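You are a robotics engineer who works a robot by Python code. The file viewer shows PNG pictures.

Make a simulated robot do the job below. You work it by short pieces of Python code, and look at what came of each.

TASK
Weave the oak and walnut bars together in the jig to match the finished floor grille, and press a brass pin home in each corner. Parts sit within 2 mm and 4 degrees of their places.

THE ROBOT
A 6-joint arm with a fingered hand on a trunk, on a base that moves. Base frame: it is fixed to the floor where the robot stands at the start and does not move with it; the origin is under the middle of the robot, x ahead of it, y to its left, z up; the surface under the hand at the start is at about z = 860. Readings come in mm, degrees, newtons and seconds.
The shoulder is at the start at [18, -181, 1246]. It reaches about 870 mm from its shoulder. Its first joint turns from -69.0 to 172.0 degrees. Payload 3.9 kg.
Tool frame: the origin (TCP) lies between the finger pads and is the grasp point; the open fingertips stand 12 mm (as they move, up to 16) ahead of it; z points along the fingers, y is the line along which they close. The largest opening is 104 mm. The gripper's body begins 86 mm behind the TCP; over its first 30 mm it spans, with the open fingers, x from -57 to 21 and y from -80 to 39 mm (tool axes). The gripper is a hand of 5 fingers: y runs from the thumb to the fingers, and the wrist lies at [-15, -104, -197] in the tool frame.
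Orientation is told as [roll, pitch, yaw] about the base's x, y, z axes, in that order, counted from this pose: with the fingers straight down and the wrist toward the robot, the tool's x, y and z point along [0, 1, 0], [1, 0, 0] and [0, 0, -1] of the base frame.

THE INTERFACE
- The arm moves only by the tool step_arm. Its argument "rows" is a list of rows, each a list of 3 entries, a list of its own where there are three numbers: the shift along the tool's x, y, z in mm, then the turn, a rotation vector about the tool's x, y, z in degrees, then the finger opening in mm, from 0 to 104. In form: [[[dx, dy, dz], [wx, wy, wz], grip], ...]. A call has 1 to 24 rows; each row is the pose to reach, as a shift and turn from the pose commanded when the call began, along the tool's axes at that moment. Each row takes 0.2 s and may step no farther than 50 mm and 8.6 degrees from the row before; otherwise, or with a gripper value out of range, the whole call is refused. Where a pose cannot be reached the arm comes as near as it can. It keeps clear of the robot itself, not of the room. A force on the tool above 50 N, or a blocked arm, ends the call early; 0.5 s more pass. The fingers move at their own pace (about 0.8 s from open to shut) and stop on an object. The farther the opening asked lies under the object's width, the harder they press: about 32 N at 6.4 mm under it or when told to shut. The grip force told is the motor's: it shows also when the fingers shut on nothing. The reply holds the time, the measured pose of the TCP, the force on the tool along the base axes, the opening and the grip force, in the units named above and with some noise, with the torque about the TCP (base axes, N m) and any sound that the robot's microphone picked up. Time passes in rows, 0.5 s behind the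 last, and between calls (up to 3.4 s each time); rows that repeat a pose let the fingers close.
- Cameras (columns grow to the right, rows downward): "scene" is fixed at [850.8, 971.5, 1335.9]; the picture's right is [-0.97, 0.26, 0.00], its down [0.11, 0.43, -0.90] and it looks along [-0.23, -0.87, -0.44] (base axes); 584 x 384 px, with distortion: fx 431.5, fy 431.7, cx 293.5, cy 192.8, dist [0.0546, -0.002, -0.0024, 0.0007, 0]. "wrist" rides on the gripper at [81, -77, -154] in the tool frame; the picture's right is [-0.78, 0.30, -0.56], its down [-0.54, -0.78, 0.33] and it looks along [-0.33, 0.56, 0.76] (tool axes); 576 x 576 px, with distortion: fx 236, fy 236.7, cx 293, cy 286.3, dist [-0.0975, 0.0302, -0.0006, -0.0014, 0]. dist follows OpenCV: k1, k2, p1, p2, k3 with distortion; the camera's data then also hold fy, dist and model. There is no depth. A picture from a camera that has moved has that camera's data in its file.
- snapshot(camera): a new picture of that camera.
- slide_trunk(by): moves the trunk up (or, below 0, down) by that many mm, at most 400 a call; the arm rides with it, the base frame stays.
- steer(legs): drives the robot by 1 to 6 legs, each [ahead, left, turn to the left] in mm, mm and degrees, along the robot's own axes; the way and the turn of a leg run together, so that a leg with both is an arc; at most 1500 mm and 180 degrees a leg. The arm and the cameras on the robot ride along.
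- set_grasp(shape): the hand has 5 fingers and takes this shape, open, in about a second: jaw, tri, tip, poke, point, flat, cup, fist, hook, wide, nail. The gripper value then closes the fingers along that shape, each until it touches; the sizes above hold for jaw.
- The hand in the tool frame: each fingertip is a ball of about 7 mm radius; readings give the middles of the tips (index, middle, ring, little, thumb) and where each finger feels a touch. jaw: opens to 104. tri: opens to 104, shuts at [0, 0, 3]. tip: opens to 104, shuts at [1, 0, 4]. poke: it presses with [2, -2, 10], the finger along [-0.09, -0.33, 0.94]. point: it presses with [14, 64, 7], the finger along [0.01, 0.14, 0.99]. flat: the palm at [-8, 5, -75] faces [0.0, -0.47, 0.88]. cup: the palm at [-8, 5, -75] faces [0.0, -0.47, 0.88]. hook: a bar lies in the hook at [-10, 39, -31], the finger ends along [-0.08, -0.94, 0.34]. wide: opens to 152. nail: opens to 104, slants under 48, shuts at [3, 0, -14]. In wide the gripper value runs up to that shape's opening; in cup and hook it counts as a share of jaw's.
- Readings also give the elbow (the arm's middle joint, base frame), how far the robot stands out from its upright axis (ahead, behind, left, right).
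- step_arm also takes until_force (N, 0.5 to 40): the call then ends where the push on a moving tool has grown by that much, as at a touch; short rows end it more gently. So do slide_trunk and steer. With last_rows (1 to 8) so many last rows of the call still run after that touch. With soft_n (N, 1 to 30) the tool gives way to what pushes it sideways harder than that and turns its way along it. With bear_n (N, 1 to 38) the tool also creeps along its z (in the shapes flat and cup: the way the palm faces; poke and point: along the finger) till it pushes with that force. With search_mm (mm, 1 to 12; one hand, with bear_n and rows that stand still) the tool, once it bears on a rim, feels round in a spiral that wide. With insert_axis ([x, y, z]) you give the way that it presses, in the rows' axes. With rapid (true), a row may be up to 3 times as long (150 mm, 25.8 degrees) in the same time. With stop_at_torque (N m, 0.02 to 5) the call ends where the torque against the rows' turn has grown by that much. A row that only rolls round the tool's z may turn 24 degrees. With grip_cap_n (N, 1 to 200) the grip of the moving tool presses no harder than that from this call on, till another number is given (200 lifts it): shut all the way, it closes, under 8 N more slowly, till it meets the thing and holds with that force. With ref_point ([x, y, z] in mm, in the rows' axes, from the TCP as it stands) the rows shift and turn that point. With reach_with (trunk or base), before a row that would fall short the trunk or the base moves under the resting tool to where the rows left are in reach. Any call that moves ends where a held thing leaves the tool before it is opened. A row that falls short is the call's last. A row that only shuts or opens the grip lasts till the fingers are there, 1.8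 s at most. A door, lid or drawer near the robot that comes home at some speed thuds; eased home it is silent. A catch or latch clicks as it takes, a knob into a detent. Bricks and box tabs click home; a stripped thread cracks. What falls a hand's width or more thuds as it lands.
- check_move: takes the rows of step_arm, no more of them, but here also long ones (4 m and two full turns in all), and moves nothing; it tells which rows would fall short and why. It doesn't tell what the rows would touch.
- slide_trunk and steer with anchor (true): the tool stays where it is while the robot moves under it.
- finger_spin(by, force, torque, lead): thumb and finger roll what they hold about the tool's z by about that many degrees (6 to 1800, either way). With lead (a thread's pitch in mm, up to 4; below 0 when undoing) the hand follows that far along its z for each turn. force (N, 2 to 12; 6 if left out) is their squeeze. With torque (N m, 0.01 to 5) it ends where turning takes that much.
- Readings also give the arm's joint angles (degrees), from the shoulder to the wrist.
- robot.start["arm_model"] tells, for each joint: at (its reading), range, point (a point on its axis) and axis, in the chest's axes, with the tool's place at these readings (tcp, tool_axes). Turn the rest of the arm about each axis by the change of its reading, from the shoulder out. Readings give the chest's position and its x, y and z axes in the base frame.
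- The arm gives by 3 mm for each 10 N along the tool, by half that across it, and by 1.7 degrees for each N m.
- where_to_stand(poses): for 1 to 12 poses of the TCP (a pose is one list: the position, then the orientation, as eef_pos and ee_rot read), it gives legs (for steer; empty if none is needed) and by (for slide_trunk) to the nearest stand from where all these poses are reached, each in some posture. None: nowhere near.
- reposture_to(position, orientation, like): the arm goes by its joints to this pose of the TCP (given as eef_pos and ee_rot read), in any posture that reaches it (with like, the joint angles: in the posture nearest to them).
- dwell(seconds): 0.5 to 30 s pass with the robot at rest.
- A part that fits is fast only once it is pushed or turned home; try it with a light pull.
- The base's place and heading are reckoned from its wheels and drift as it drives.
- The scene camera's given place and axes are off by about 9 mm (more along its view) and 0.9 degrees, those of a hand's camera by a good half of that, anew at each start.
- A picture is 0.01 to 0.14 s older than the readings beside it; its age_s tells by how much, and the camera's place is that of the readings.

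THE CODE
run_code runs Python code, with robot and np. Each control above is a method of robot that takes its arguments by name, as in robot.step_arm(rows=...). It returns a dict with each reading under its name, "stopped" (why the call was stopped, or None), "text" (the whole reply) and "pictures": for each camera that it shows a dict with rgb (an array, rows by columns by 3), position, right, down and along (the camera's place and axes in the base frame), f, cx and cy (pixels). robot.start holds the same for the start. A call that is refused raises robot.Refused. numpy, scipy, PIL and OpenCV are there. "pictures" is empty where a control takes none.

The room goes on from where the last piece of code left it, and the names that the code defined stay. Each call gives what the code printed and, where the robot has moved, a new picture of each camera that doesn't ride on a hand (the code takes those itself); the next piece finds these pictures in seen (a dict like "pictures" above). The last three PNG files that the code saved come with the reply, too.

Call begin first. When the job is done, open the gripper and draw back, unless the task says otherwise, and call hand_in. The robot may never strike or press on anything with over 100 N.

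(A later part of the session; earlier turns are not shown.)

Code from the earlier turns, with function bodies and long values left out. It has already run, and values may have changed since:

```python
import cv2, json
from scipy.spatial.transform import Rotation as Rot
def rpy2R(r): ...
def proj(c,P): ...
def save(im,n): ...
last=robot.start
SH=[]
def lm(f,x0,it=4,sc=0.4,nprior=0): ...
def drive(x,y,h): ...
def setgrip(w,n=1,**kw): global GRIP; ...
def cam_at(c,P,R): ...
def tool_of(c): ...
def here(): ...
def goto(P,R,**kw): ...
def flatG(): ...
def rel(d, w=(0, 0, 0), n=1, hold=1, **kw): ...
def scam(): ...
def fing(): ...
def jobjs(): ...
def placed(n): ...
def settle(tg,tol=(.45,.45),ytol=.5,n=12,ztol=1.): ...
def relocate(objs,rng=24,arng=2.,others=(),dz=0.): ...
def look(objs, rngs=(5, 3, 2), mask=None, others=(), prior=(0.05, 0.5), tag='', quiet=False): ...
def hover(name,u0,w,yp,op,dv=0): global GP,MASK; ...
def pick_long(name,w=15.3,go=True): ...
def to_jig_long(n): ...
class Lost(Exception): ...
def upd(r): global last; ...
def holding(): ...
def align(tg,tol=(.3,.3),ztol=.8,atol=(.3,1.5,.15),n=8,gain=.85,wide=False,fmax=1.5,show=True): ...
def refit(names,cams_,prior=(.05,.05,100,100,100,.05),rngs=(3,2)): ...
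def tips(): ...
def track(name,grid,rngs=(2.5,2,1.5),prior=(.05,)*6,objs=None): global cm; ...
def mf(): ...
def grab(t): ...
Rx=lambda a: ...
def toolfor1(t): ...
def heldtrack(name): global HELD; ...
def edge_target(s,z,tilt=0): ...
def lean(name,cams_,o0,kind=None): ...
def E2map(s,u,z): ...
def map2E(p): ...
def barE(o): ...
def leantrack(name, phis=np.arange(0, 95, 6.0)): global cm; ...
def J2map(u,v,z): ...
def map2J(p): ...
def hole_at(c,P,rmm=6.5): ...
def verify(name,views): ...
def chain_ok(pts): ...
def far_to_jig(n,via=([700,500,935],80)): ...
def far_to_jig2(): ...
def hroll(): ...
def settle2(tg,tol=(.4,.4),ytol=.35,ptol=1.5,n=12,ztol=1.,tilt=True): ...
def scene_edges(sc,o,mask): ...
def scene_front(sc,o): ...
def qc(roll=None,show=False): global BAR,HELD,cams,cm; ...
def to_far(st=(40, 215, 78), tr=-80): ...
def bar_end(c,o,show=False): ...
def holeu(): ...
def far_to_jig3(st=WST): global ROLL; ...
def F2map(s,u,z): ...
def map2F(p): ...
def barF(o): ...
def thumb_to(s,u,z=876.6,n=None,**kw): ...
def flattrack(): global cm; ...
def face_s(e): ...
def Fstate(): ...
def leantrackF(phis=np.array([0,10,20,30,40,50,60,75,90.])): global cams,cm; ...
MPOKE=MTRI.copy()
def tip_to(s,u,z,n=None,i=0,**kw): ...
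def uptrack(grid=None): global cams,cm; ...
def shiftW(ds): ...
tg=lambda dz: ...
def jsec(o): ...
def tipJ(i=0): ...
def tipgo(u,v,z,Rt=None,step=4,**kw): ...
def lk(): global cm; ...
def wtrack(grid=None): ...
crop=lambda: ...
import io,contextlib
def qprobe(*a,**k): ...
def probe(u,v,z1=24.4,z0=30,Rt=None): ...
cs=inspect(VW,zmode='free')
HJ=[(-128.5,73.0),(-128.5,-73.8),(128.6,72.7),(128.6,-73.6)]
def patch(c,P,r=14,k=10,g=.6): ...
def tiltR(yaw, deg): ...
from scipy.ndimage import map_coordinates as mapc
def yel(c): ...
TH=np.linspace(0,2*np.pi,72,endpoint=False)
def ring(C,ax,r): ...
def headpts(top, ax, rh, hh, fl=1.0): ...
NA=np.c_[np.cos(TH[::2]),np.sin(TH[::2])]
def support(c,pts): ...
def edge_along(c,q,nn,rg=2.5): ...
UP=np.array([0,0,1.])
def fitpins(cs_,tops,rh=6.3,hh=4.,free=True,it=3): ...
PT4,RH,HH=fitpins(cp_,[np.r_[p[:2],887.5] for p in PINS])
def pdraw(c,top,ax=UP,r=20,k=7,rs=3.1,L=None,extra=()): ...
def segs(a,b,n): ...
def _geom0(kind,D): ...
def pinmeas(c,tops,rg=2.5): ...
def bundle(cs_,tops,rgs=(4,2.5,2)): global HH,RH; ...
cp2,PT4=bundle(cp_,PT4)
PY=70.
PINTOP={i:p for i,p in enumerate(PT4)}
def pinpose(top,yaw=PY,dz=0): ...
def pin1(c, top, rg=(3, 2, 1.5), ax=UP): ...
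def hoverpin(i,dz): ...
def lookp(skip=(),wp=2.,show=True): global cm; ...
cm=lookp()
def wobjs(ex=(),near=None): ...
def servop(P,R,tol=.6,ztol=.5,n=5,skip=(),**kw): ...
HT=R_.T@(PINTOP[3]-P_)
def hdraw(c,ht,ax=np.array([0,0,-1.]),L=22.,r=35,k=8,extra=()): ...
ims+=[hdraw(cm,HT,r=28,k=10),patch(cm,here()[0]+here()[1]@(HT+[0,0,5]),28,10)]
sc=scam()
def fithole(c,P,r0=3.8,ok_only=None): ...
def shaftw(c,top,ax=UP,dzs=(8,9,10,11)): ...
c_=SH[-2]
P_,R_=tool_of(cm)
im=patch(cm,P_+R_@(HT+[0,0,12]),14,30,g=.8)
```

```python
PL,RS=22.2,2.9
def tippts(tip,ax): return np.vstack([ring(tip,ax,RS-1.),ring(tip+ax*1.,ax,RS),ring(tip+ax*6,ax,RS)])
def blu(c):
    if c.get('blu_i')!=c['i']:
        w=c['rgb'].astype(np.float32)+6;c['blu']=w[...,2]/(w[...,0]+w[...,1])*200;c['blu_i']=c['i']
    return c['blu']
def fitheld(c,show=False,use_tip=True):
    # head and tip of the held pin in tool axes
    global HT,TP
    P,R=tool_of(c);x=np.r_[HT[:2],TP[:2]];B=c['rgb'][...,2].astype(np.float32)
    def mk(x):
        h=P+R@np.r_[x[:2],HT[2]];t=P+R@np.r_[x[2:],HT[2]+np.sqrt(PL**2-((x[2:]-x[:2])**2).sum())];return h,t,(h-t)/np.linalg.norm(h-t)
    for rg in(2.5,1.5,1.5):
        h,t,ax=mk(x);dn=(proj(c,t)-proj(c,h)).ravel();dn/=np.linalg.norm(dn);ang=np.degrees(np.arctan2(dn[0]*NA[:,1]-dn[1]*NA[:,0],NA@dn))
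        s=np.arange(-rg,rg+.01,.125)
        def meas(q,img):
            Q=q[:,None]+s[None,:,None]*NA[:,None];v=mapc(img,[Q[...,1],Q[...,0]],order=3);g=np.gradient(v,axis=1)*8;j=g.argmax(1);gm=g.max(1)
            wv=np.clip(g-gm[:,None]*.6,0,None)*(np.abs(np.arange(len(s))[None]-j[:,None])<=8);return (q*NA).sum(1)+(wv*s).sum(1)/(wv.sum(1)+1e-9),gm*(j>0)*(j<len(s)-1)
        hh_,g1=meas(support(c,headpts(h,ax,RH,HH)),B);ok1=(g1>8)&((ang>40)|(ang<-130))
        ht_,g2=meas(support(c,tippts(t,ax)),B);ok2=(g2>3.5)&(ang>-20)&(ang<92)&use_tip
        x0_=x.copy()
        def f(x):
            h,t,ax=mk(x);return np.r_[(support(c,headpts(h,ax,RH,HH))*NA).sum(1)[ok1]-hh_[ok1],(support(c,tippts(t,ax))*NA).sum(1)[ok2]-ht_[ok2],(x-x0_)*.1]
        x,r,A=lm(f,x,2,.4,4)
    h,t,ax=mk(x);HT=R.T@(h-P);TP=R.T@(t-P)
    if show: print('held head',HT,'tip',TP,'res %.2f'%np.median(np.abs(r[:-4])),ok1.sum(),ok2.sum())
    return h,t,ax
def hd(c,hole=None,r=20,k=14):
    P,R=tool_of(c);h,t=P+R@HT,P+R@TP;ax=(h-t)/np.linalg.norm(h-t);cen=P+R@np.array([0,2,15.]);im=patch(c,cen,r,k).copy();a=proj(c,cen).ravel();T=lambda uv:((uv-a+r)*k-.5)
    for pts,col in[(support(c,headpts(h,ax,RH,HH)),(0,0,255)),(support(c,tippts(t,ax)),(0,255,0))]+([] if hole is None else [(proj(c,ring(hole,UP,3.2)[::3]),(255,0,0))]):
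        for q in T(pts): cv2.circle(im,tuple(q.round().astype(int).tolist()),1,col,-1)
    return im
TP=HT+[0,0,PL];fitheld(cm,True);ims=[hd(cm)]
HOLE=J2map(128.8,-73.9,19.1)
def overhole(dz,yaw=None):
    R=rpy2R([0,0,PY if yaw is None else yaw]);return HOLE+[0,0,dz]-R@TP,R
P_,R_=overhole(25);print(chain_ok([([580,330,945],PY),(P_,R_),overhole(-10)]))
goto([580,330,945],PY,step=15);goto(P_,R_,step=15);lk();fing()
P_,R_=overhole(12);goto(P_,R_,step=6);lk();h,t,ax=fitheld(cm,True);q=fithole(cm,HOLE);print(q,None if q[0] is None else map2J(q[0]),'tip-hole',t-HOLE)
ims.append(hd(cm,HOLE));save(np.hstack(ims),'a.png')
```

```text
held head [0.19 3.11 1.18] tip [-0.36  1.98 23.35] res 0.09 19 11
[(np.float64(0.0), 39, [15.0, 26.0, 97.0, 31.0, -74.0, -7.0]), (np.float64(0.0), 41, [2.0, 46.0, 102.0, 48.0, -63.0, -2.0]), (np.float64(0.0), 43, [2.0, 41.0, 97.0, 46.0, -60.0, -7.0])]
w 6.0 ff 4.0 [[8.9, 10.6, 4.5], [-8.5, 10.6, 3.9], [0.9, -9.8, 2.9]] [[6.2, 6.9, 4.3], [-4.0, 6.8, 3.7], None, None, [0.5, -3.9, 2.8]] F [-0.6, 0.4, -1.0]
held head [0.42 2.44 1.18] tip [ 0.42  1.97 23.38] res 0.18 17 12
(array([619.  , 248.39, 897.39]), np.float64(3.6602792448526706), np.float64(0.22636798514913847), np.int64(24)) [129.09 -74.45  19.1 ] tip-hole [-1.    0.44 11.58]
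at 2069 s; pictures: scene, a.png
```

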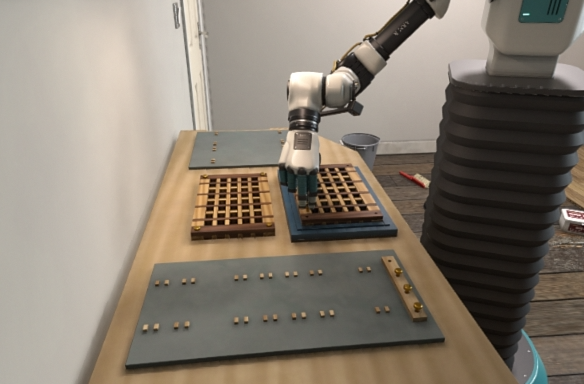

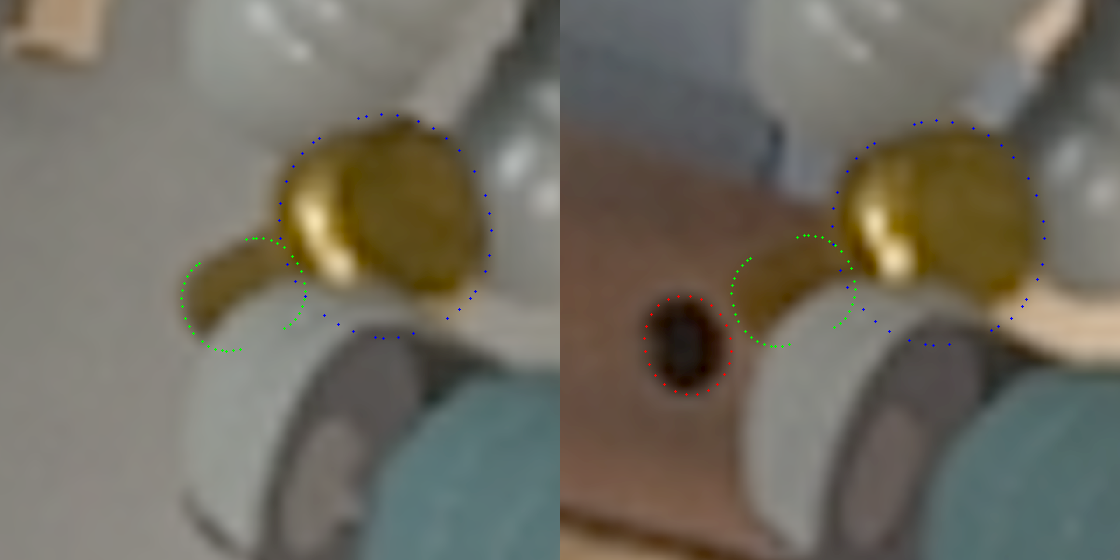

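```python
print(fithole(cm,HOLE,3.2),map2J(fithole(cm,HOLE,3.2)[0]))
P_,R_=tool_of(cm);cen=P_+R_@np.array([0,2,15.])
def chan(c,img,cen,r=14,k=20,lo=None,hi=None):
    a=proj(c,cen).ravel();M=np.array([[1/k,0,a[0]-r+.5/k],[0,1/k,a[1]-r+.5/k]],np.float32)
    im=cv2.warpAffine(img.astype(np.float32),M,(2*r*k,2*r*k),flags=cv2.INTER_CUBIC|cv2.WARP_INVERSE_MAP);im=np.clip((im-lo)/(hi-lo)*255,0,255).astype(np.uint8);im=np.dstack([im]*3).copy()
    P,R=tool_of(c);h,t=P+R@HT,P+R@TP
    for q in (support(c,tippts(t,(h-t)/PL))-a+r)*k-.5: cv2.circle(im,tuple(q.round().astype(int).tolist()),2,(0,255,0),-1)
    return im
save(np.hstack([chan(cm,cm['rgb'][...,2],cen,lo=0,hi=45),chan(cm,blu(cm),cen,lo=10,hi=80),chan(cm,cm['rgb'][...,0],cen,lo=20,hi=90)]),'a.png')
```

```text
(array([618.18, 248.2 , 897.39]), np.float64(3.0514642324822905), np.float64(0.06061783307763169), np.int64(33)) [128.8  -73.66  19.1 ]
at 2069 s; pictures: a.png
```

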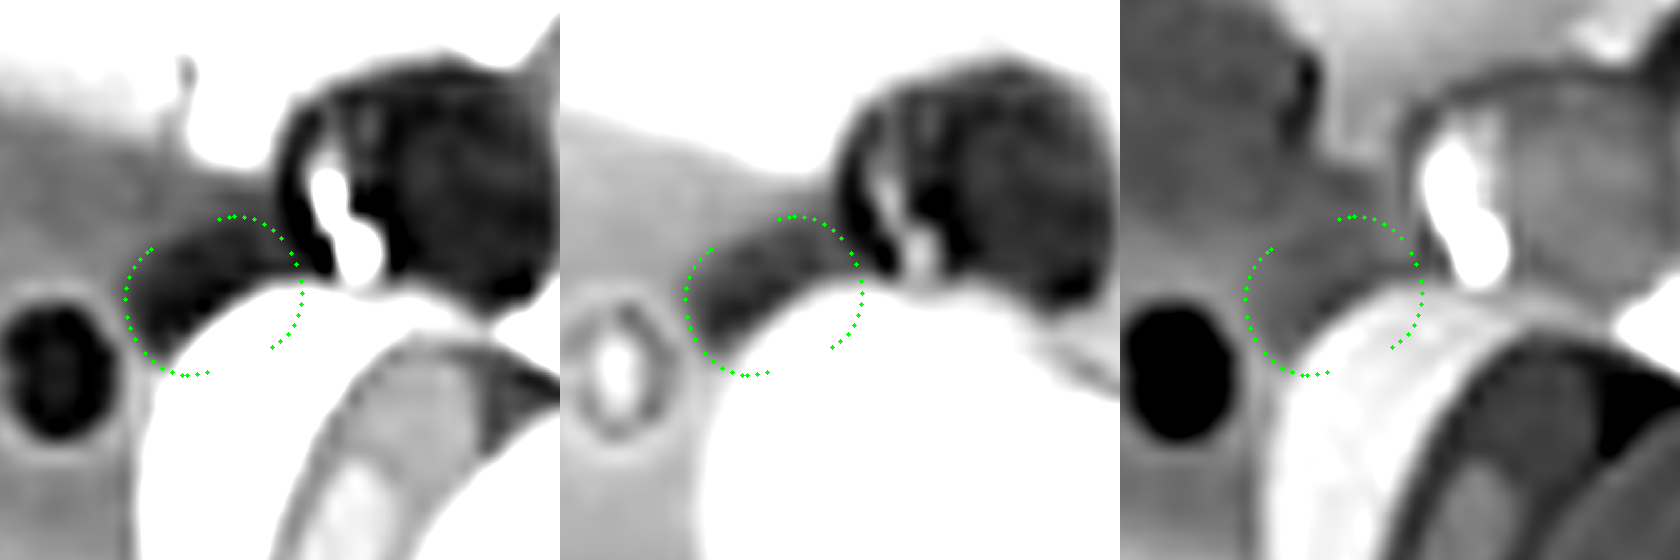

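```python
HOLE=J2map(128.8,-73.75,19.1)
def pinerr(): P,R=here();return HOLE-(P+R@TP)
def centre(dz,tol=.35,n=8,ztol=.8):
    for k in range(n+1):
        lk_();d=pinerr()+[0,0,dz];print(k,'err',d,'F',mf())
        if np.hypot(*d[:2])<tol and abs(d[2])<ztol: return True
        if k<n: rel(d*(.8 if np.linalg.norm(d)<2 else 1),n=max(1,int(np.ceil(np.linalg.norm(d)/3))))
    return False
def lk_():
    with contextlib.redirect_stdout(io.StringIO()): return lk()
print(centre(2.));ims=[hd(cm,HOLE)]
r=rel([0,0,-5],n=10,until_force=1.5);lk_();print(pinerr(),mf());fing();ims.append(hd(cm,HOLE));save(np.hstack(ims),'a.png')
```

```text
0 err [ 0.82 -0.38 -9.6 ] F [-0.04 -0.01 -0.06]
1 err [-1.08 -0.85 -1.13] F [0.08 0.11 0.13]
2 err [-0.23  0.07 -0.23] F [-0.17  0.15 -0.12]
True
[ 0.73 -0.09  3.15] [-0.43  0.28  0.17]
w 6.7 ff 3.9 [[8.9, 10.6, 4.5], [-8.5, 10.6, 3.9], [0.0, -10.6, 1.8]] [[6.1, 6.9, 3.3], [-4.1, 7.2, 3.8], None, None, [0.7, -4.3, 3.1]] F [1.0, 0.4, 0.4]
at 2076 s; pictures: scene, a.png
```

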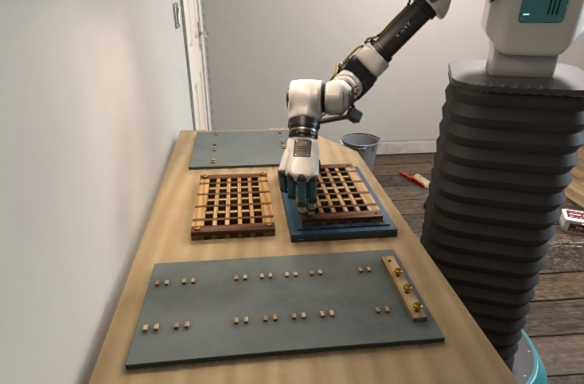

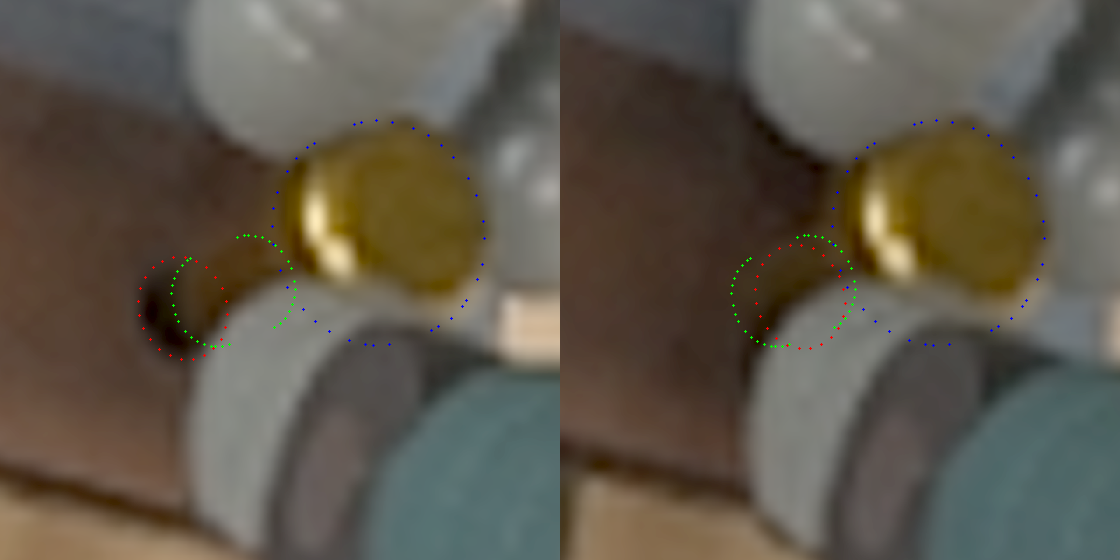

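```python
ims=[]
for k in range(3):
    d=pinerr();r=rel([d[0]*.6,d[1]*.6,-min(2.5,10.8-d[2])],n=5,until_force=1.8);lk_();F_=mf();print(pinerr(),F_);fing();ims.append(hd(cm,HOLE))
    if r['stopped'] or F_[2]>1.2: break
save(np.hstack(ims),'a.png')
```

```text
[0.21 0.41 5.79] [ 0.02  0.08 -0.55]
w 6.7 ff 3.9 [[8.9, 10.6, 4.5], [-8.5, 10.6, 3.9], [0.0, -10.6, 1.8]] [[6.7, 6.6, 4.2], [-3.8, 7.1, 3.2], None, None, [0.9, -4.5, 2.8]] F [0.2, 0.7, -0.4]
[-0.3  -0.19  8.24] [ 0.03  0.17 -0.44]
w 6.8 ff 4.1 [[8.9, 10.6, 4.5], [-8.5, 10.6, 3.9], [0.0, -10.6, 1.8]] [[6.1, 7.3, 3.8], [-4.5, 6.9, 3.3], None, None, [1.1, -3.6, 3.4]] F [0.1, 0.5, 0.0]
[-0.13  0.85 10.84] [0.64 0.   1.18]
w 6.8 ff 4.2 [[8.9, 10.6, 4.5], [-8.5, 10.6, 3.9], [0.0, -10.6, 1.8]] [[5.7, 8.0, 5.4], [-4.0, 6.5, 3.2], None, None, [1.2, -4.8, 3.4]] F [0.1, 0.7, 2.2]
at 2081 s; pictures: scene, a.png
```

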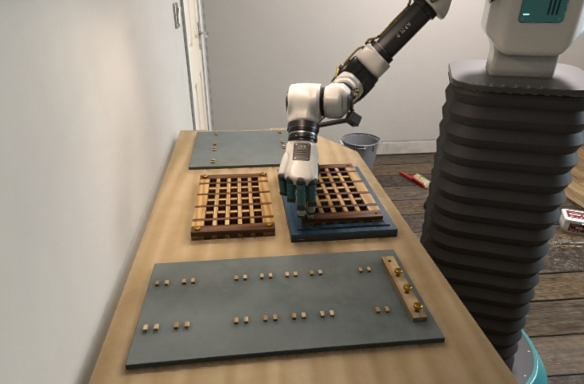

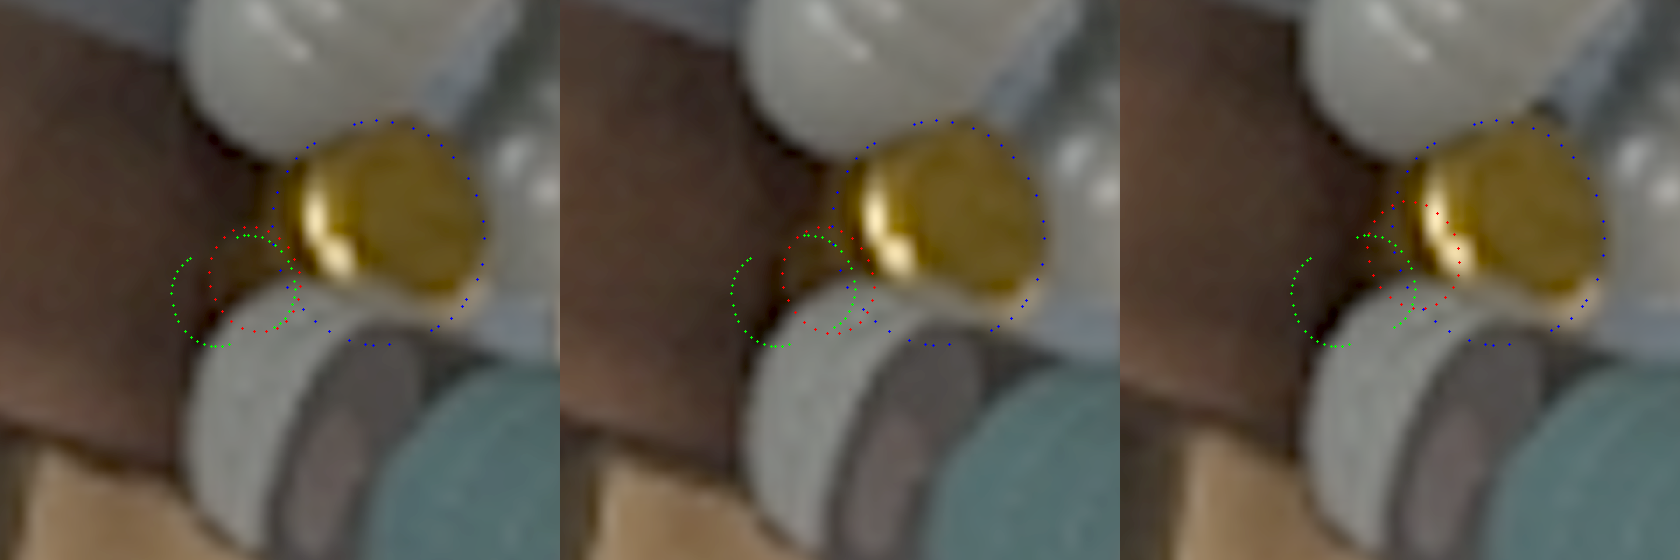

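```python
setgrip(22,3);fing();print(last['text'][-300:]);rel([0,0,12],n=4);rel([0,0,20],n=2);flatG()
def headfit(cs_,top0):
    # head's place from several views
    x=np.zeros(3);top0=np.array(top0,float)
    best=None
    for dz in np.arange(-6,7,1.):
        s=0
        for c in cs_:
            q=support(c,headpts(top0+[0,0,dz],UP,RH,HH));s+=edge_along(c,q,NA,.75)[1].sum()
        if best is None or s>best[0]: best=(s,dz)
    x[2]=best[1]
    for rg in(2.5,1.5,1.5):
        Ms=[]
        for c in cs_:
            t=top0+x;q=support(c,headpts(t,UP,RH,HH));off,g=edge_along(c,q,NA,rg);dn=(proj(c,t-8*UP)-proj(c,t)).ravel();dn/=np.linalg.norm(dn)
            ok=(g>6)&(NA@dn<.8);Ms.append((c,ok,((q*NA).sum(1)+off)[ok]))
        x,r,A=lm(lambda x:np.concatenate([(support(c,headpts(top0+x,UP,RH,HH))*NA).sum(1)[ok]-h for c,ok,h in Ms]+[x*.02]),x,2,.4,3)
    return top0+x,np.median(np.abs(r[:-3]))
def viewpin(hole,views,z0=11):
    cs_=[]
    for d_,y_ in views:
        try: goto(hole+d_,y_,step=25)
        except RuntimeError: print('skip',d_,y_);continue
        cs_.append(lk_())
    t,e=headfit(cs_,hole+[0,0,z0]);print('head top (jig)',map2J(t),'over walnut %.2f'%(t[2]-hole[2]),'off hole',(t-hole)[:2],'res %.2f'%e)
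    save(np.hstack([pdraw(c,t,r=22,k=10,L=t[2]-hole[2]) for c in cs_]),'a.png');return t,cs_
VD=[(np.array([0,-30,40.]),70),(np.array([85,40,40.]),70),(np.array([20,40,40.]),20)]
print(chain_ok([(HOLE+d_,y_) for d_,y_ in VD]))
t3,cs3=viewpin(HOLE,VD)
```

```text
w 22.2 ff 0.1 [[9.0, 18.1, 4.6], [-9.1, 18.6, 4.0], [1.0, -19.8, 3.3]] [None, None, None, None, [4.1, -23.2, 12.1]] F [0.1, -1.2, 2.3]
ow a turn about the tool's z of: [180.0, -100.0]
trunk travel left (down, up): [-445.0, 12.0]
robot x, y, heading: [14.9, 60.9, 60.5]
stands out: [520.0, 302.0, 291.0, 496.0]
chest position: [2.1, 30.3, 1341.7]
chest axes: [[0.4968, 0.8679, -0.0008], [-0.8679, 0.4968, 0.0034], [0.0034, -0.001, 1.0]]
[(np.float64(0.0), 41, [-5.0, 52.0, 103.0, 52.0, -56.0, -0.0]), (np.float64(0.0), 42, [27.0, 36.0, 71.0, 46.0, -66.0, -23.0]), (np.float64(0.0), 38, [16.0, 21.0, 90.0, -3.0, -77.0, 39.0])]
head top (jig) [128.21 -73.67  27.98] over walnut 8.88 off hole [-0.15 -0.58] res 0.17
at 2092 s; pictures: scene, a.png
```

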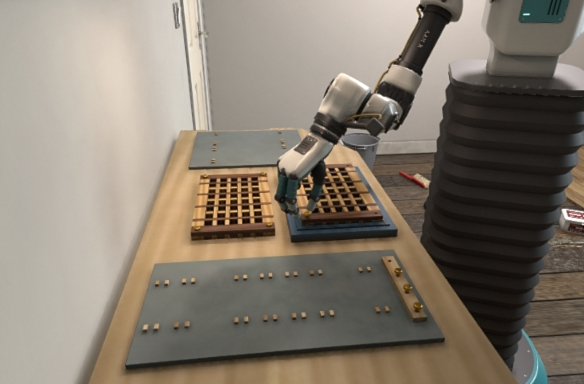

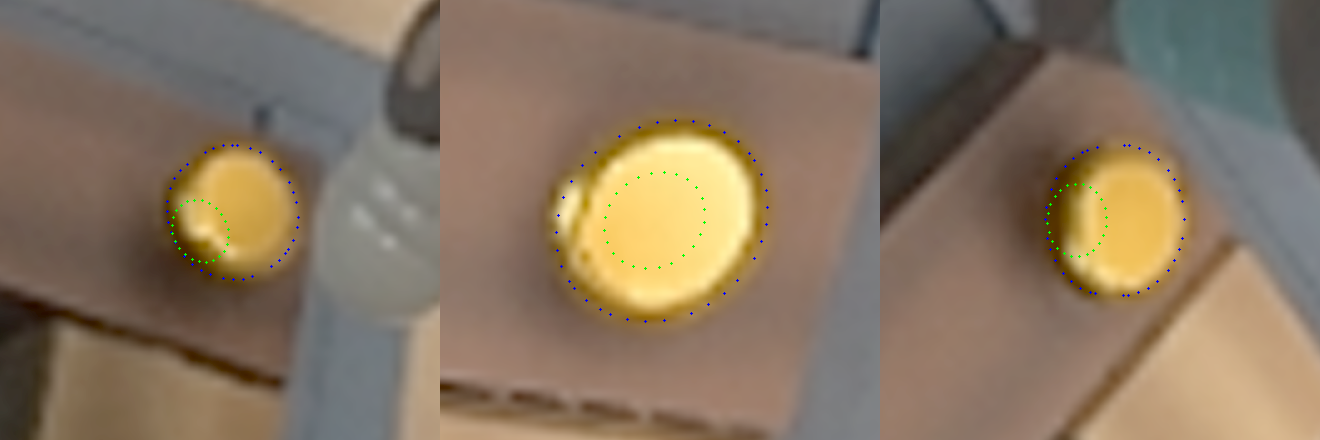

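```python
SET={3:t3}
def pick(i):
    global HT,TP,cm
    setgrip(24,2);flatG();P,R=pinpose(PINTOP[i],dz=45);goto(P,R,step=25,astep=5);look(wobjs(),quiet=True);lookp()
    P,R=pinpose(PINTOP[i],dz=14);goto(P,R,step=15);servop(P,R,tol=1,ztol=1.5)
    P,R=pinpose(PINTOP[i],dz=1.5);r=rel(P-here()[0],n=6,until_force=2);assert not r['stopped']
    P,R=pinpose(PINTOP[i],dz=-.3);servop(P,R);fing();print((tips()[[0,1,4]]-PINTOP[i]).round(1).tolist())
    t_,e,k=pin1(cm,PINTOP[i]);P,R=here();HT=R.T@(t_-P);TP=HT+[0,0,PL];print('head in tool',HT)
    return abs(HT[0])<1.2 and abs(HT[1]-1.9)<1.3 and -.3<HT[2]<1.6
def grab(i):
    global HT,TP
    setgrip(12,2,grip_cap_n=3);setgrip(0,grip_cap_n=3);fing();setgrip(0,2,grip_cap_n=6);fing();lookp((i,),show=False);ims=[hd(cm)]
    assert all(last['touch'][k] is not None for k in(0,1,4))
    rel([0,0,4],n=4);fing();assert holding()
    rel([0,0,8],n=6);assert holding();rel([0,0,18],n=8);fing();assert holding();PINTOP.pop(i);lookp();ims.append(hd(cm))
    goto([560,380,925],PY,step=12);lookp();fitheld(cm,True);ims.append(hd(cm));save(np.hstack(ims),'a.png')
goto([600,320,950],60,step=25)
ok=pick(2);print(ok)
if ok: grab(2)
```

```text
lookp [508.55 445.   931.77] [-0.09  0.26 70.11] shift [-0.13 -0.15  0.41] rep [ 9.85 -1.1  -2.73] res 0.21 3
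servo 1 left [-0.9  -0.42 -0.42] [ 0.11  0.1  -0.15] rep [ 9.65 -1.34 -2.18]
servo 5 left [-0.69 -0.1  -0.19] [ 0.13  0.02 -0.17] rep [10.14 -1.26 -0.71]
w 24.6 ff 0.1 [[9.3, 19.3, 3.9], [-9.3, 19.0, 3.8], [0.3, -20.3, 2.7]] None F [1.1, 0.1, -0.4]
[[-2.2, 19.6, -3.1], [15.2, 13.0, -2.9], [-7.1, -20.7, -1.8]]
head in tool [0.69 1.49 0.88]
True
w 5.2 ff 2.4 [[9.2, 9.8, 4.9], [-9.6, 8.2, 4.9], [0.3, -10.7, 2.8]] [[6.0, 5.7, 4.2], [-4.4, 5.3, 3.3], None, None, [1.2, -4.6, 2.6]] F [-0.3, 0.5, 0.7]
w 5.5 ff 6.0 [[9.1, 9.0, 3.9], [-8.8, 8.0, 3.5], [0.3, -10.7, 2.8]] [[6.0, 5.2, 4.0], [-3.1, 4.5, 3.4], None, None, [-0.3, -4.8, 3.4]] F [0.1, 0.0, 0.2]
w 5.6 ff 6.0 [[9.1, 9.0, 3.9], [-9.5, 7.7, 3.5], [-0.4, -10.4, 1.6]] [[5.6, 6.3, 3.6], [-3.7, 5.5, 4.5], None, None, [1.3, -4.9, 2.5]] F [0.8, -0.1, -0.2]
w 6.0 ff 6.2 [[9.3, 9.3, 4.2], [-8.5, 8.0, 4.0], [0.1, -10.8, 1.5]] [[5.6, 5.5, 4.3], [-3.8, 4.2, 2.7], None, None, [1.5, -4.3, 3.3]] F [0.5, -0.6, -0.4]
lookp [512.2  445.59 918.88] [-0.19  0.03 70.16] shift [-0.35 -0.81 -2.06] rep [ 9.6  -2.11 -2.72] res 0.21 2
lookp [560.2  380.19 926.51] [ 0.16  0.67 70.01] shift [0.57 1.36 0.71] rep [ 9.5  -1.21 -1.69] res 0.27 2
held head [0.28 2.15 0.88] tip [-0.7   1.18 23.04] res 0.06 19 11
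at 2119 s; pictures: scene, a.png
```

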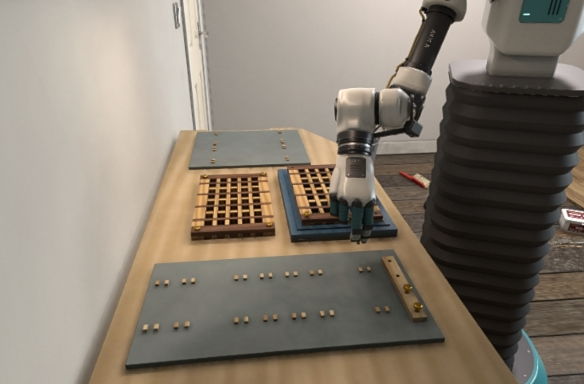

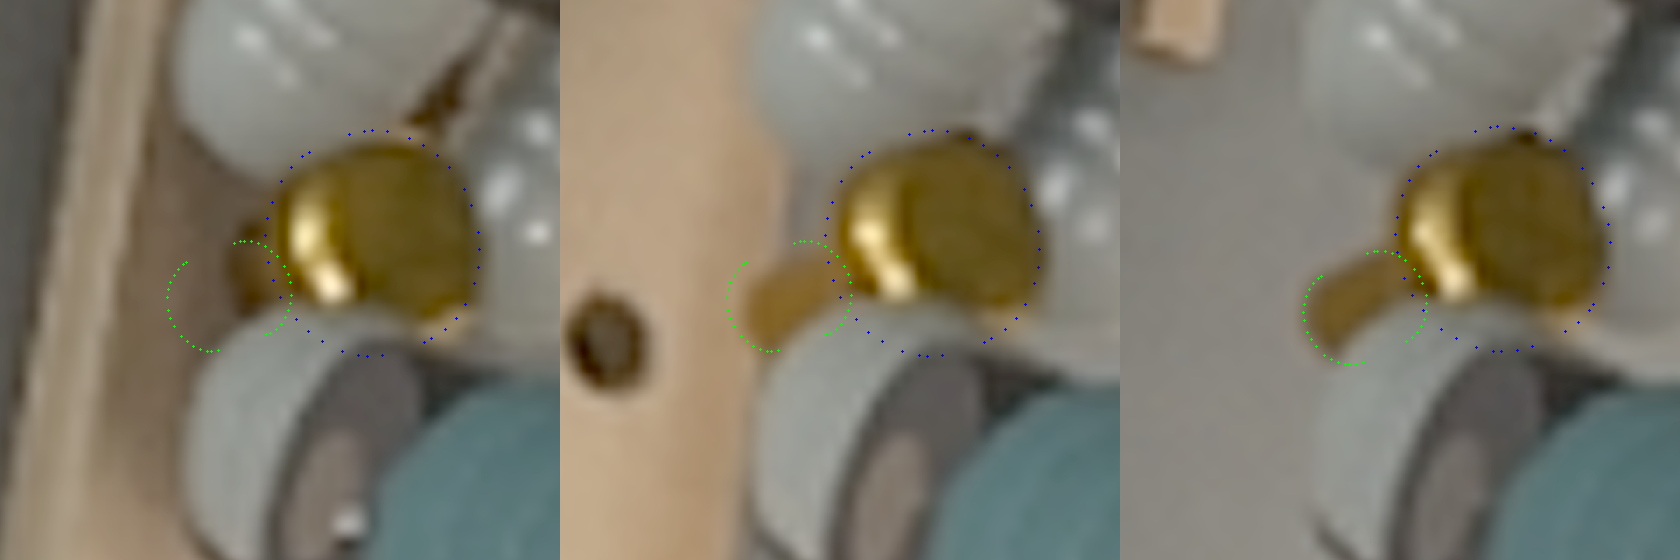

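```python
def overhole(dz,yaw=None,k=.7):
    R=rpy2R([0,0,PY if yaw is None else yaw]);a=R@(HT-TP);a/=np.linalg.norm(a);R=Rot.from_rotvec(np.cross(a,UP)*k).as_matrix()@R
    return HOLE+[0,0,dz]-R@TP,R
def approach(yaw=None):
    global HOLE
    P,R=overhole(25,yaw);goto(P,R,step=15,astep=4);lk_();fing();fitheld(cm,True);q1=fithole(cm,HOLE,3.15)
    P,R=overhole(14,yaw);goto(P,R,step=6);lk_();h,t,ax=fitheld(cm,True);q2=fithole(cm,HOLE,3.15)
    for q in(q1,q2): print('hole',None if q[0] is None else map2J(q[0]),q[1:])
    good=[q[0] for q in(q1,q2) if q[0] is not None and q[3]>=24 and q[2]<.15]
    if good: HOLE=np.mean(good+[HOLE],0)
    print('tip-hole',t-HOLE,'lean',np.degrees(ax[:2]));return hd(cm,HOLE)
def insert():
    ims=[]
    if not centre(2.): return False
    ims.append(hd(cm,HOLE))
    r=rel([0,0,-5],n=10,until_force=1.5);lk_();F_=mf();print(pinerr(),F_);fing();ims.append(hd(cm,HOLE));ok=False
    if not r['stopped'] and F_[2]<1.1:
        for k in range(3):
            d=pinerr();r=rel([d[0]*.5,d[1]*.5,-min(2.5,9.6-d[2])],n=5,until_force=1.8);lk_();F_=mf();print(pinerr(),F_)
            if r['stopped'] or F_[2]>1.2 or pinerr()[2]>9: break
        fing();ims.append(hd(cm,HOLE));ok=pinerr()[2]>7
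    save(np.hstack(ims),'b.png');return ok
HOLE=J2map(128.56,72.6,19.1)
print(chain_ok([([520,330,945],PY),overhole(25),overhole(-10)]))
goto([520,330,945],PY,step=15);save(approach(),'a.png')
```

```text
[(np.float64(0.0), 37, [9.0, 19.0, 107.0, 24.0, -78.0, -4.0]), (np.float64(0.0), 20, [-8.0, 28.0, 124.0, 28.0, -72.0, 6.0]), (np.float64(0.0), 21, [-9.0, 25.0, 119.0, 26.0, -68.0, 2.0])]
w 6.0 ff 6.0 [[9.3, 9.3, 4.2], [-8.5, 8.0, 4.0], [0.1, -10.8, 1.5]] [[6.0, 5.7, 4.6], [-4.0, 5.6, 3.1], None, None, [1.1, -5.0, 2.9]] F [0.8, 0.6, -0.3]
held head [-0.48  2.8   0.88] tip [-0.7   0.99 23.01] res 0.11 18 11
held head [-0.56  2.84  0.88] tip [-0.63  0.96 23.  ] res 0.10 18 11
hole [128.95  72.36  19.1 ] (np.float64(3.1753518214864105), np.float64(0.03531970039942056), np.int64(36))
hole [128.94  72.21  19.1 ] (np.float64(3.119294580025976), np.float64(0.038149338844192915), np.int64(36))
tip-hole [-0.45  0.85 15.83] lean [0.44 1.36]
at 2125 s; pictures: scene, a.png
```

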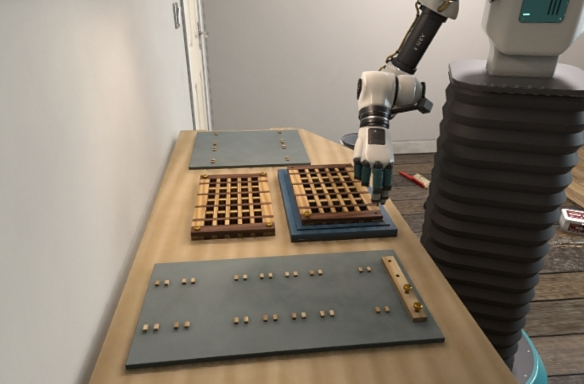

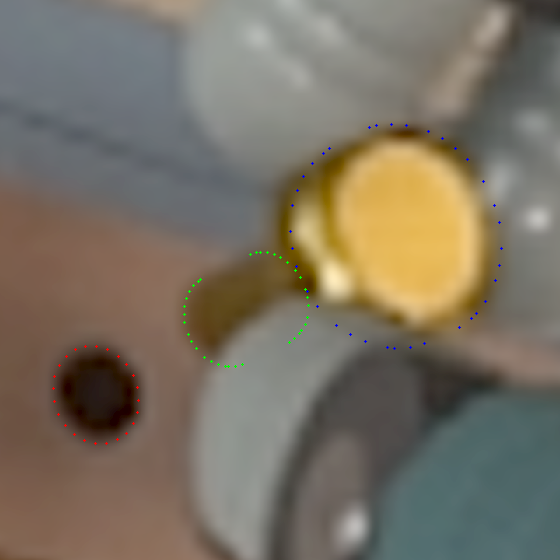

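```python
ok=insert();print(ok)
```

```text
0 err [  0.18  -1.1  -13.28] F [-0.14  0.25  0.1 ]
1 err [-1.34  1.16  1.63] F [-0.5   0.    0.29]
2 err [-0.63 -0.3  -0.25] F [ 0.4  -0.23  0.03]
3 err [ 0.55 -0.02  0.07] F [-0.32 -0.14 -0.13]
4 err [ 0.46 -0.04 -0.03] F [-0.15  0.3  -0.26]
5 err [-0.4   0.79 -0.78] F [-0.38  0.33 -0.12]
6 err [-0.57  0.27  0.44] F [ 0.27 -0.01 -0.31]
7 err [-0.55  0.3   0.47] F [-0.16  0.13  0.4 ]
8 err [ 1.21 -0.64  0.73] F [-0.13  0.01  0.17]
False
at 2134 s; pictures: scene
```

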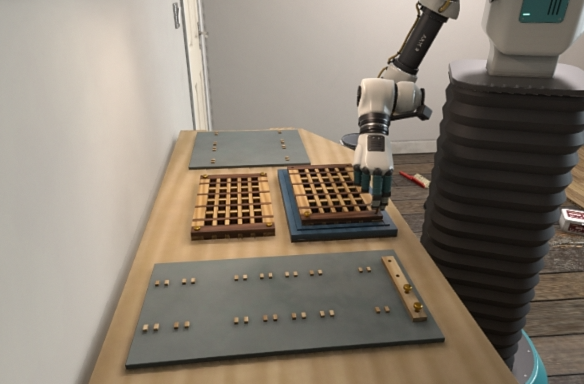

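```python
def insert(tol=.6):
    ims=[]
    if not centre(1.8,tol=tol,n=10,ztol=1.): return False
    ims.append(hd(cm,HOLE));d=pinerr()
    r=rel([d[0]*.5,d[1]*.5,-3+d[2]],n=10,until_force=1.5);lk_();F_=mf();print(pinerr(),F_);fing();ims.append(hd(cm,HOLE));ok=False
    if not r['stopped'] and F_[2]<1.1:
        for k in range(3):
            d=pinerr();r=rel([d[0]*.5,d[1]*.5,-min(2.5,9.6-d[2])],n=5,until_force=1.8);lk_();F_=mf();print(pinerr(),F_)
            if r['stopped'] or F_[2]>1.2 or pinerr()[2]>9: break
        fing();ims.append(hd(cm,HOLE));ok=pinerr()[2]>7
    save(np.hstack(ims),'b.png');return ok
ok=insert();print(ok)
```

```text
0 err [ 1.22 -0.6   0.55] F [0.18 0.07 0.36]
1 err [-0.01 -0.8  -0.27] F [-0.03 -0.03 -0.23]
2 err [ 0.22 -0.15 -1.39] F [-0.1   0.16  0.2 ]
3 err [ 0.32  0.43 -0.1 ] F [ 0.01  0.14 -0.19]
[-0.27  0.08  2.95] [ 0.4  -0.11 -0.66]
w 6.1 ff 5.9 [[9.3, 9.3, 4.2], [-8.4, 8.8, 3.6], [0.1, -10.8, 1.5]] [[5.5, 5.6, 3.9], [-4.0, 5.4, 2.9], None, None, [1.7, -5.1, 3.3]] F [-0.2, 0.3, -0.7]
[-0.91 -0.11  4.92] [-0.07 -0.26  0.25]
[ 1.05 -1.15  7.21] [ 0.39 -0.3  -0.07]
STOP stopped in row 5: the force on the tool changed by as much as was asked; the commanded pos
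[0.38 0.5  9.08] [-0.22  0.6   0.94]
w 5.7 ff 5.8 [[9.3, 9.3, 4.2], [-9.3, 7.2, 3.9], [0.1, -10.8, 1.5]] [[6.1, 4.7, 3.8], [-4.5, 3.7, 4.1], None, None, [1.3, -5.7, 4.0]] F [0.3, 0.2, 0.5]
True
at 2147 s; pictures: scene, b.png
```

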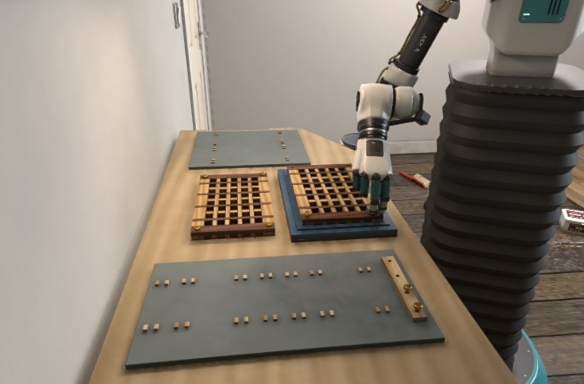

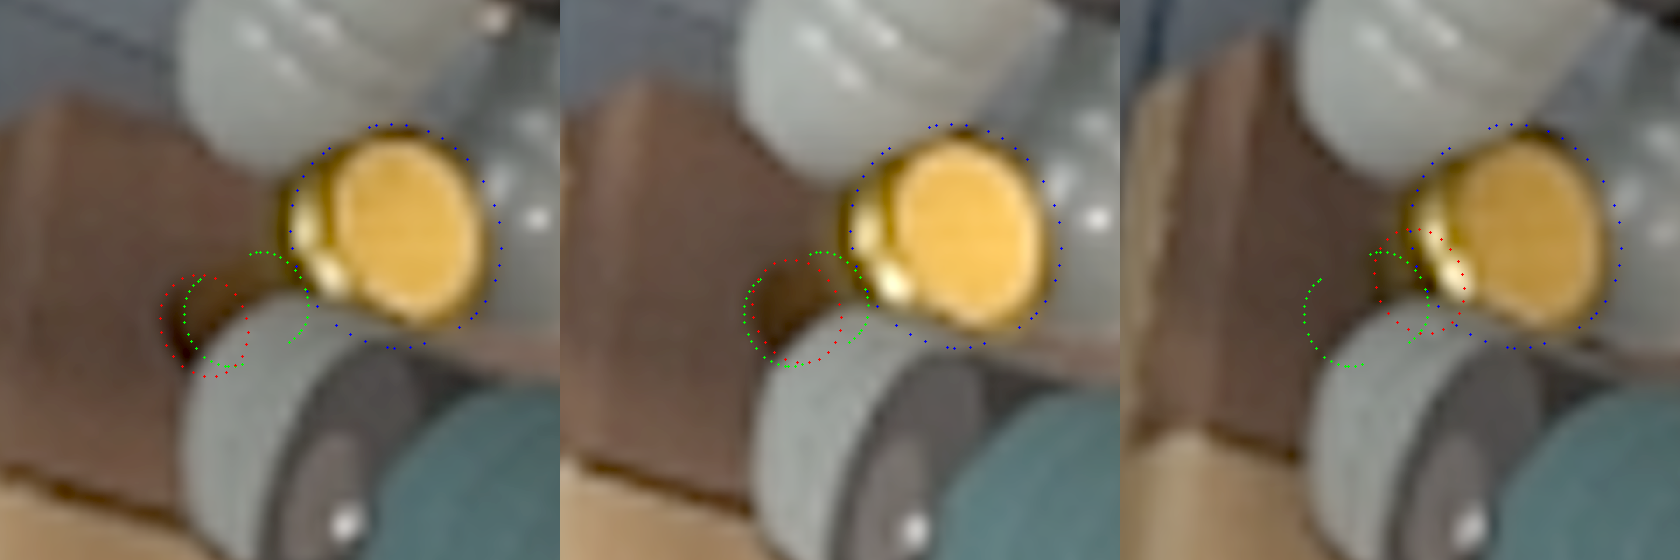

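```python
setgrip(22,3);fing();rel([0,0,12],n=4);rel([0,0,20],n=2);flatG()
VD=[(np.array([0,-30,40.]),70),(np.array([85,40,40.]),70),(np.array([40,20,40.]),20)]
print(chain_ok([(HOLE+d_,y_) for d_,y_ in VD]))
t2,cs2=viewpin(HOLE,VD);SET[2]=t2
```

```text
w 26.9 ff 0.1 [[9.1, 17.7, 3.6], [-7.4, 17.8, 5.1], [0.2, -22.2, 3.0]] [None, None, None, None, [3.3, -25.8, 12.2]] F [0.8, 0.3, 1.8]
[(np.float64(0.0), 19, [-12.0, 32.0, 125.0, 28.0, -71.0, 8.0]), (np.float64(0.0), 20, [9.0, 27.0, 103.0, 31.0, -73.0, -4.0]), (np.float64(0.0), 27, [6.0, 4.0, 107.0, -19.0, -84.0, 37.0])]
head top (jig) [128.71  73.33  29.61] over walnut 10.51 off hole [-0.94  0.02] res 0.24
at 2156 s; pictures: scene, a.png
```

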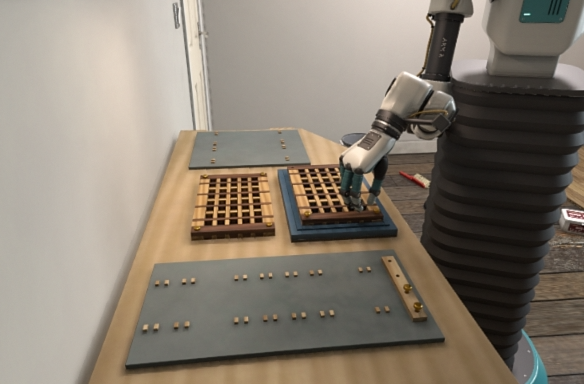

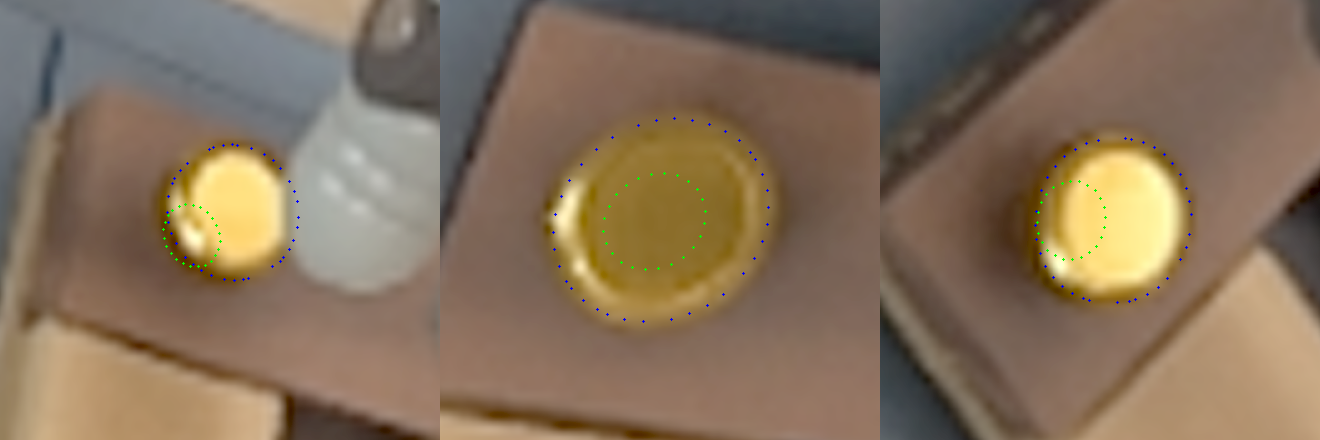

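```python
for u,v in HJ[:2]:
    H_=J2map(u,v,19.1)
    print(chain_ok([([600,300,950],70),([600,100,950],70),(H_+[0,0,50],70),(H_+[0,0,10],70)]))
goto([580,340,950],60,step=25)
ok=pick(1);print(ok)
if ok: grab(1)
```

```text
[(np.float64(0.0), 28, [12.0, 33.0, 98.0, 38.0, -72.0, -6.0]), (np.float64(108.5), 21, [-41.0, 90.0, 114.0, 78.0, -17.0, 6.0]), (np.float64(265.1), 0, [-66.0, 68.0, 133.0, -37.0, -38.0, 88.0]), (np.float64(128.2), 0, [-66.0, 76.0, 121.0, -44.0, -34.0, 104.0])]
[(np.float64(0.0), 28, [12.0, 33.0, 98.0, 38.0, -72.0, -6.0]), (np.float64(108.5), 21, [-41.0, 90.0, 114.0, 78.0, -17.0, 6.0]), (np.float64(128.9), 0, [-56.0, 102.0, 77.0, 164.0, -29.0, -92.0]), (np.float64(136.6), 0, [-58.0, 99.0, 77.0, 164.0, -27.0, -100.0])]
lookp [516.8  492.55 932.18] [-0.36  0.67 69.92] shift [ 0.63  0.11 -0.04] rep [11.2  -0.15 -2.32] res 0.13 2
servo 1 left [ 0.06  0.98 -0.  ] [-0.07 -0.35  0.05] rep [ 9.6   0.69 -1.9 ]
servo 1 left [-0.17  0.11  0.04] [-0.22 -0.26  0.02] rep [10.43  0.15 -2.14]
w 23.2 ff 0.0 [[7.5, 19.3, 3.4], [-8.4, 19.1, 4.2], [0.5, -20.0, 3.9]] None F [-0.4, -0.4, 0.2]
[[-0.9, 18.8, -2.7], [13.9, 13.2, -3.5], [-7.8, -20.5, -3.3]]
head in tool [0.22 1.92 0.67]
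True
w 7.4 ff 3.1 [[8.7, 9.6, 4.5], [-7.8, 10.7, 3.1], [0.3, -10.4, 3.4]] [[6.7, 6.2, 3.1], [-4.4, 6.3, 3.1], None, None, [1.9, -4.6, 2.9]] F [-0.1, 0.3, 0.0]
w 5.9 ff 6.0 [[8.6, 9.9, 3.9], [-9.7, 9.0, 3.4], [-0.2, -10.3, 3.0]] [[5.0, 6.1, 3.5], [-4.8, 5.3, 3.3], None, None, [1.2, -4.8, 2.9]] F [-0.5, -0.2, 0.0]
w 5.9 ff 6.3 [[8.6, 9.9, 3.9], [-9.7, 9.0, 3.4], [-0.2, -10.3, 3.0]] [[5.9, 5.8, 4.4], [-4.3, 5.2, 3.2], None, None, [1.2, -6.6, 3.4]] F [0.1, -0.4, -0.4]
w 7.4 ff 5.9 [[8.8, 10.1, 4.4], [-9.7, 9.0, 3.4], [-0.9, -9.8, 2.1]] [[5.5, 5.4, 3.9], [-5.2, 6.5, 3.9], None, None, [1.2, -4.3, 3.1]] F [-0.1, 0.7, -0.2]
lookp [517.21 491.05 918.75] [ 0.43 -0.11 69.94] shift [-1.11 -1.71 -0.  ] rep [ 9.31 -1.45 -2.05] res 0.11 1
lookp [561.7  380.06 925.68] [ 0.09  0.2  69.94] shift [1.98 1.38 0.36] rep [10.   -0.54 -1.12] res 0.21 1
held head [-0.22  2.92  0.67] tip [-0.45  2.   22.85] res 0.10 19 11
at 2179 s; pictures: scene, a.png
```

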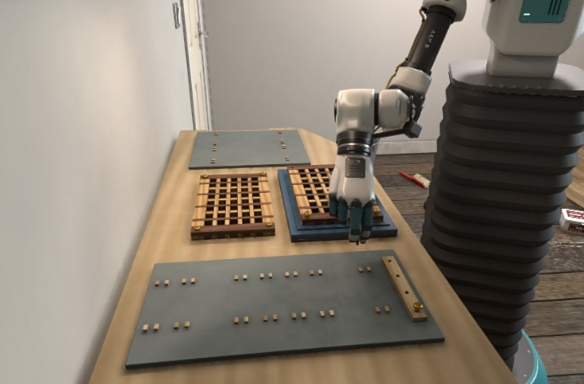

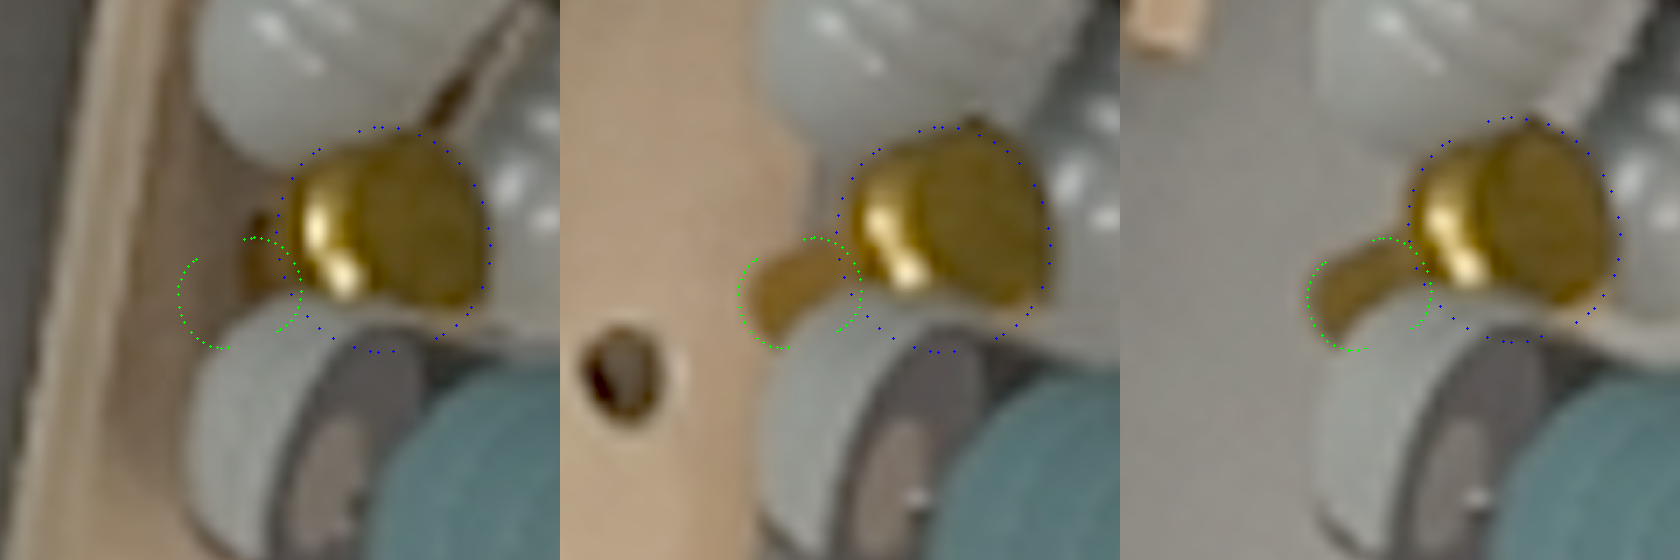

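```python
NST=(-33,-310,61)
flatG();goto([570,370,965],PY,step=15);drive(*NST);flatG();fing();assert holding();print(here()[0])
relocate(jobjs())
HOLE=J2map(-128.6,-74.05,19.1)
print(chain_ok([overhole(45),overhole(25),overhole(-10)]))
P_,R_=overhole(45);goto(P_,R_,step=15);lk();save(approach(),'a.png')
```

```text
base [-40.6, -313.3, 60.1] None [595.0, 284.0, 285.0, 389.0]
w 7.2 ff 6.3 [[8.8, 10.1, 4.4], [-9.7, 9.0, 3.4], [-0.9, -9.8, 2.1]] [[5.9, 5.6, 3.9], [-4.9, 5.5, 3.5], None, None, [1.2, -4.6, 3.0]] F [0.0, 0.4, -0.8]
[511.49  -2.28 965.38]
relocate [ 0.  -1.5  0.   0. ] score 4.31 next 3.91
look 1067 tool [512.13  -3.57 965.25] [-0.02  0.08 69.92] shift [-0.26  0.03 -0.25] res 0.14 n 462 
[(np.float64(0.0), 36, [28.0, 26.0, 81.0, 34.0, -72.0, -14.0]), (np.float64(0.0), 43, [27.0, 25.0, 78.0, 34.0, -69.0, -16.0]), (np.float64(0.0), 46, [27.0, 23.0, 73.0, 33.0, -64.0, -19.0])]
w 6.4 ff 6.7 [[8.8, 10.1, 4.4], [-8.1, 9.6, 3.9], [-0.9, -9.8, 2.1]] [[6.0, 6.2, 3.6], [-4.2, 5.8, 2.6], None, None, [1.4, -3.9, 3.7]] F [0.5, 0.1, -0.6]
held head [-0.25  2.59  0.67] tip [-0.09  1.7  22.85] res 0.28 19 11
held head [-0.38  2.61  0.67] tip [-0.17  1.75 22.85] res 0.14 19 11
hole [-128.81  -74.04   19.1 ] (np.float64(3.010607414898995), np.float64(0.0540885170675951), np.int64(36))
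hole [-128.73  -73.92   19.1 ] (np.float64(3.1054878771126257), np.float64(0.05571506999942999), np.int64(36))
tip-hole [ 0.35  0.54 13.32] lean [0.45 0.18]
at 2190 s; pictures: scene, a.png
```

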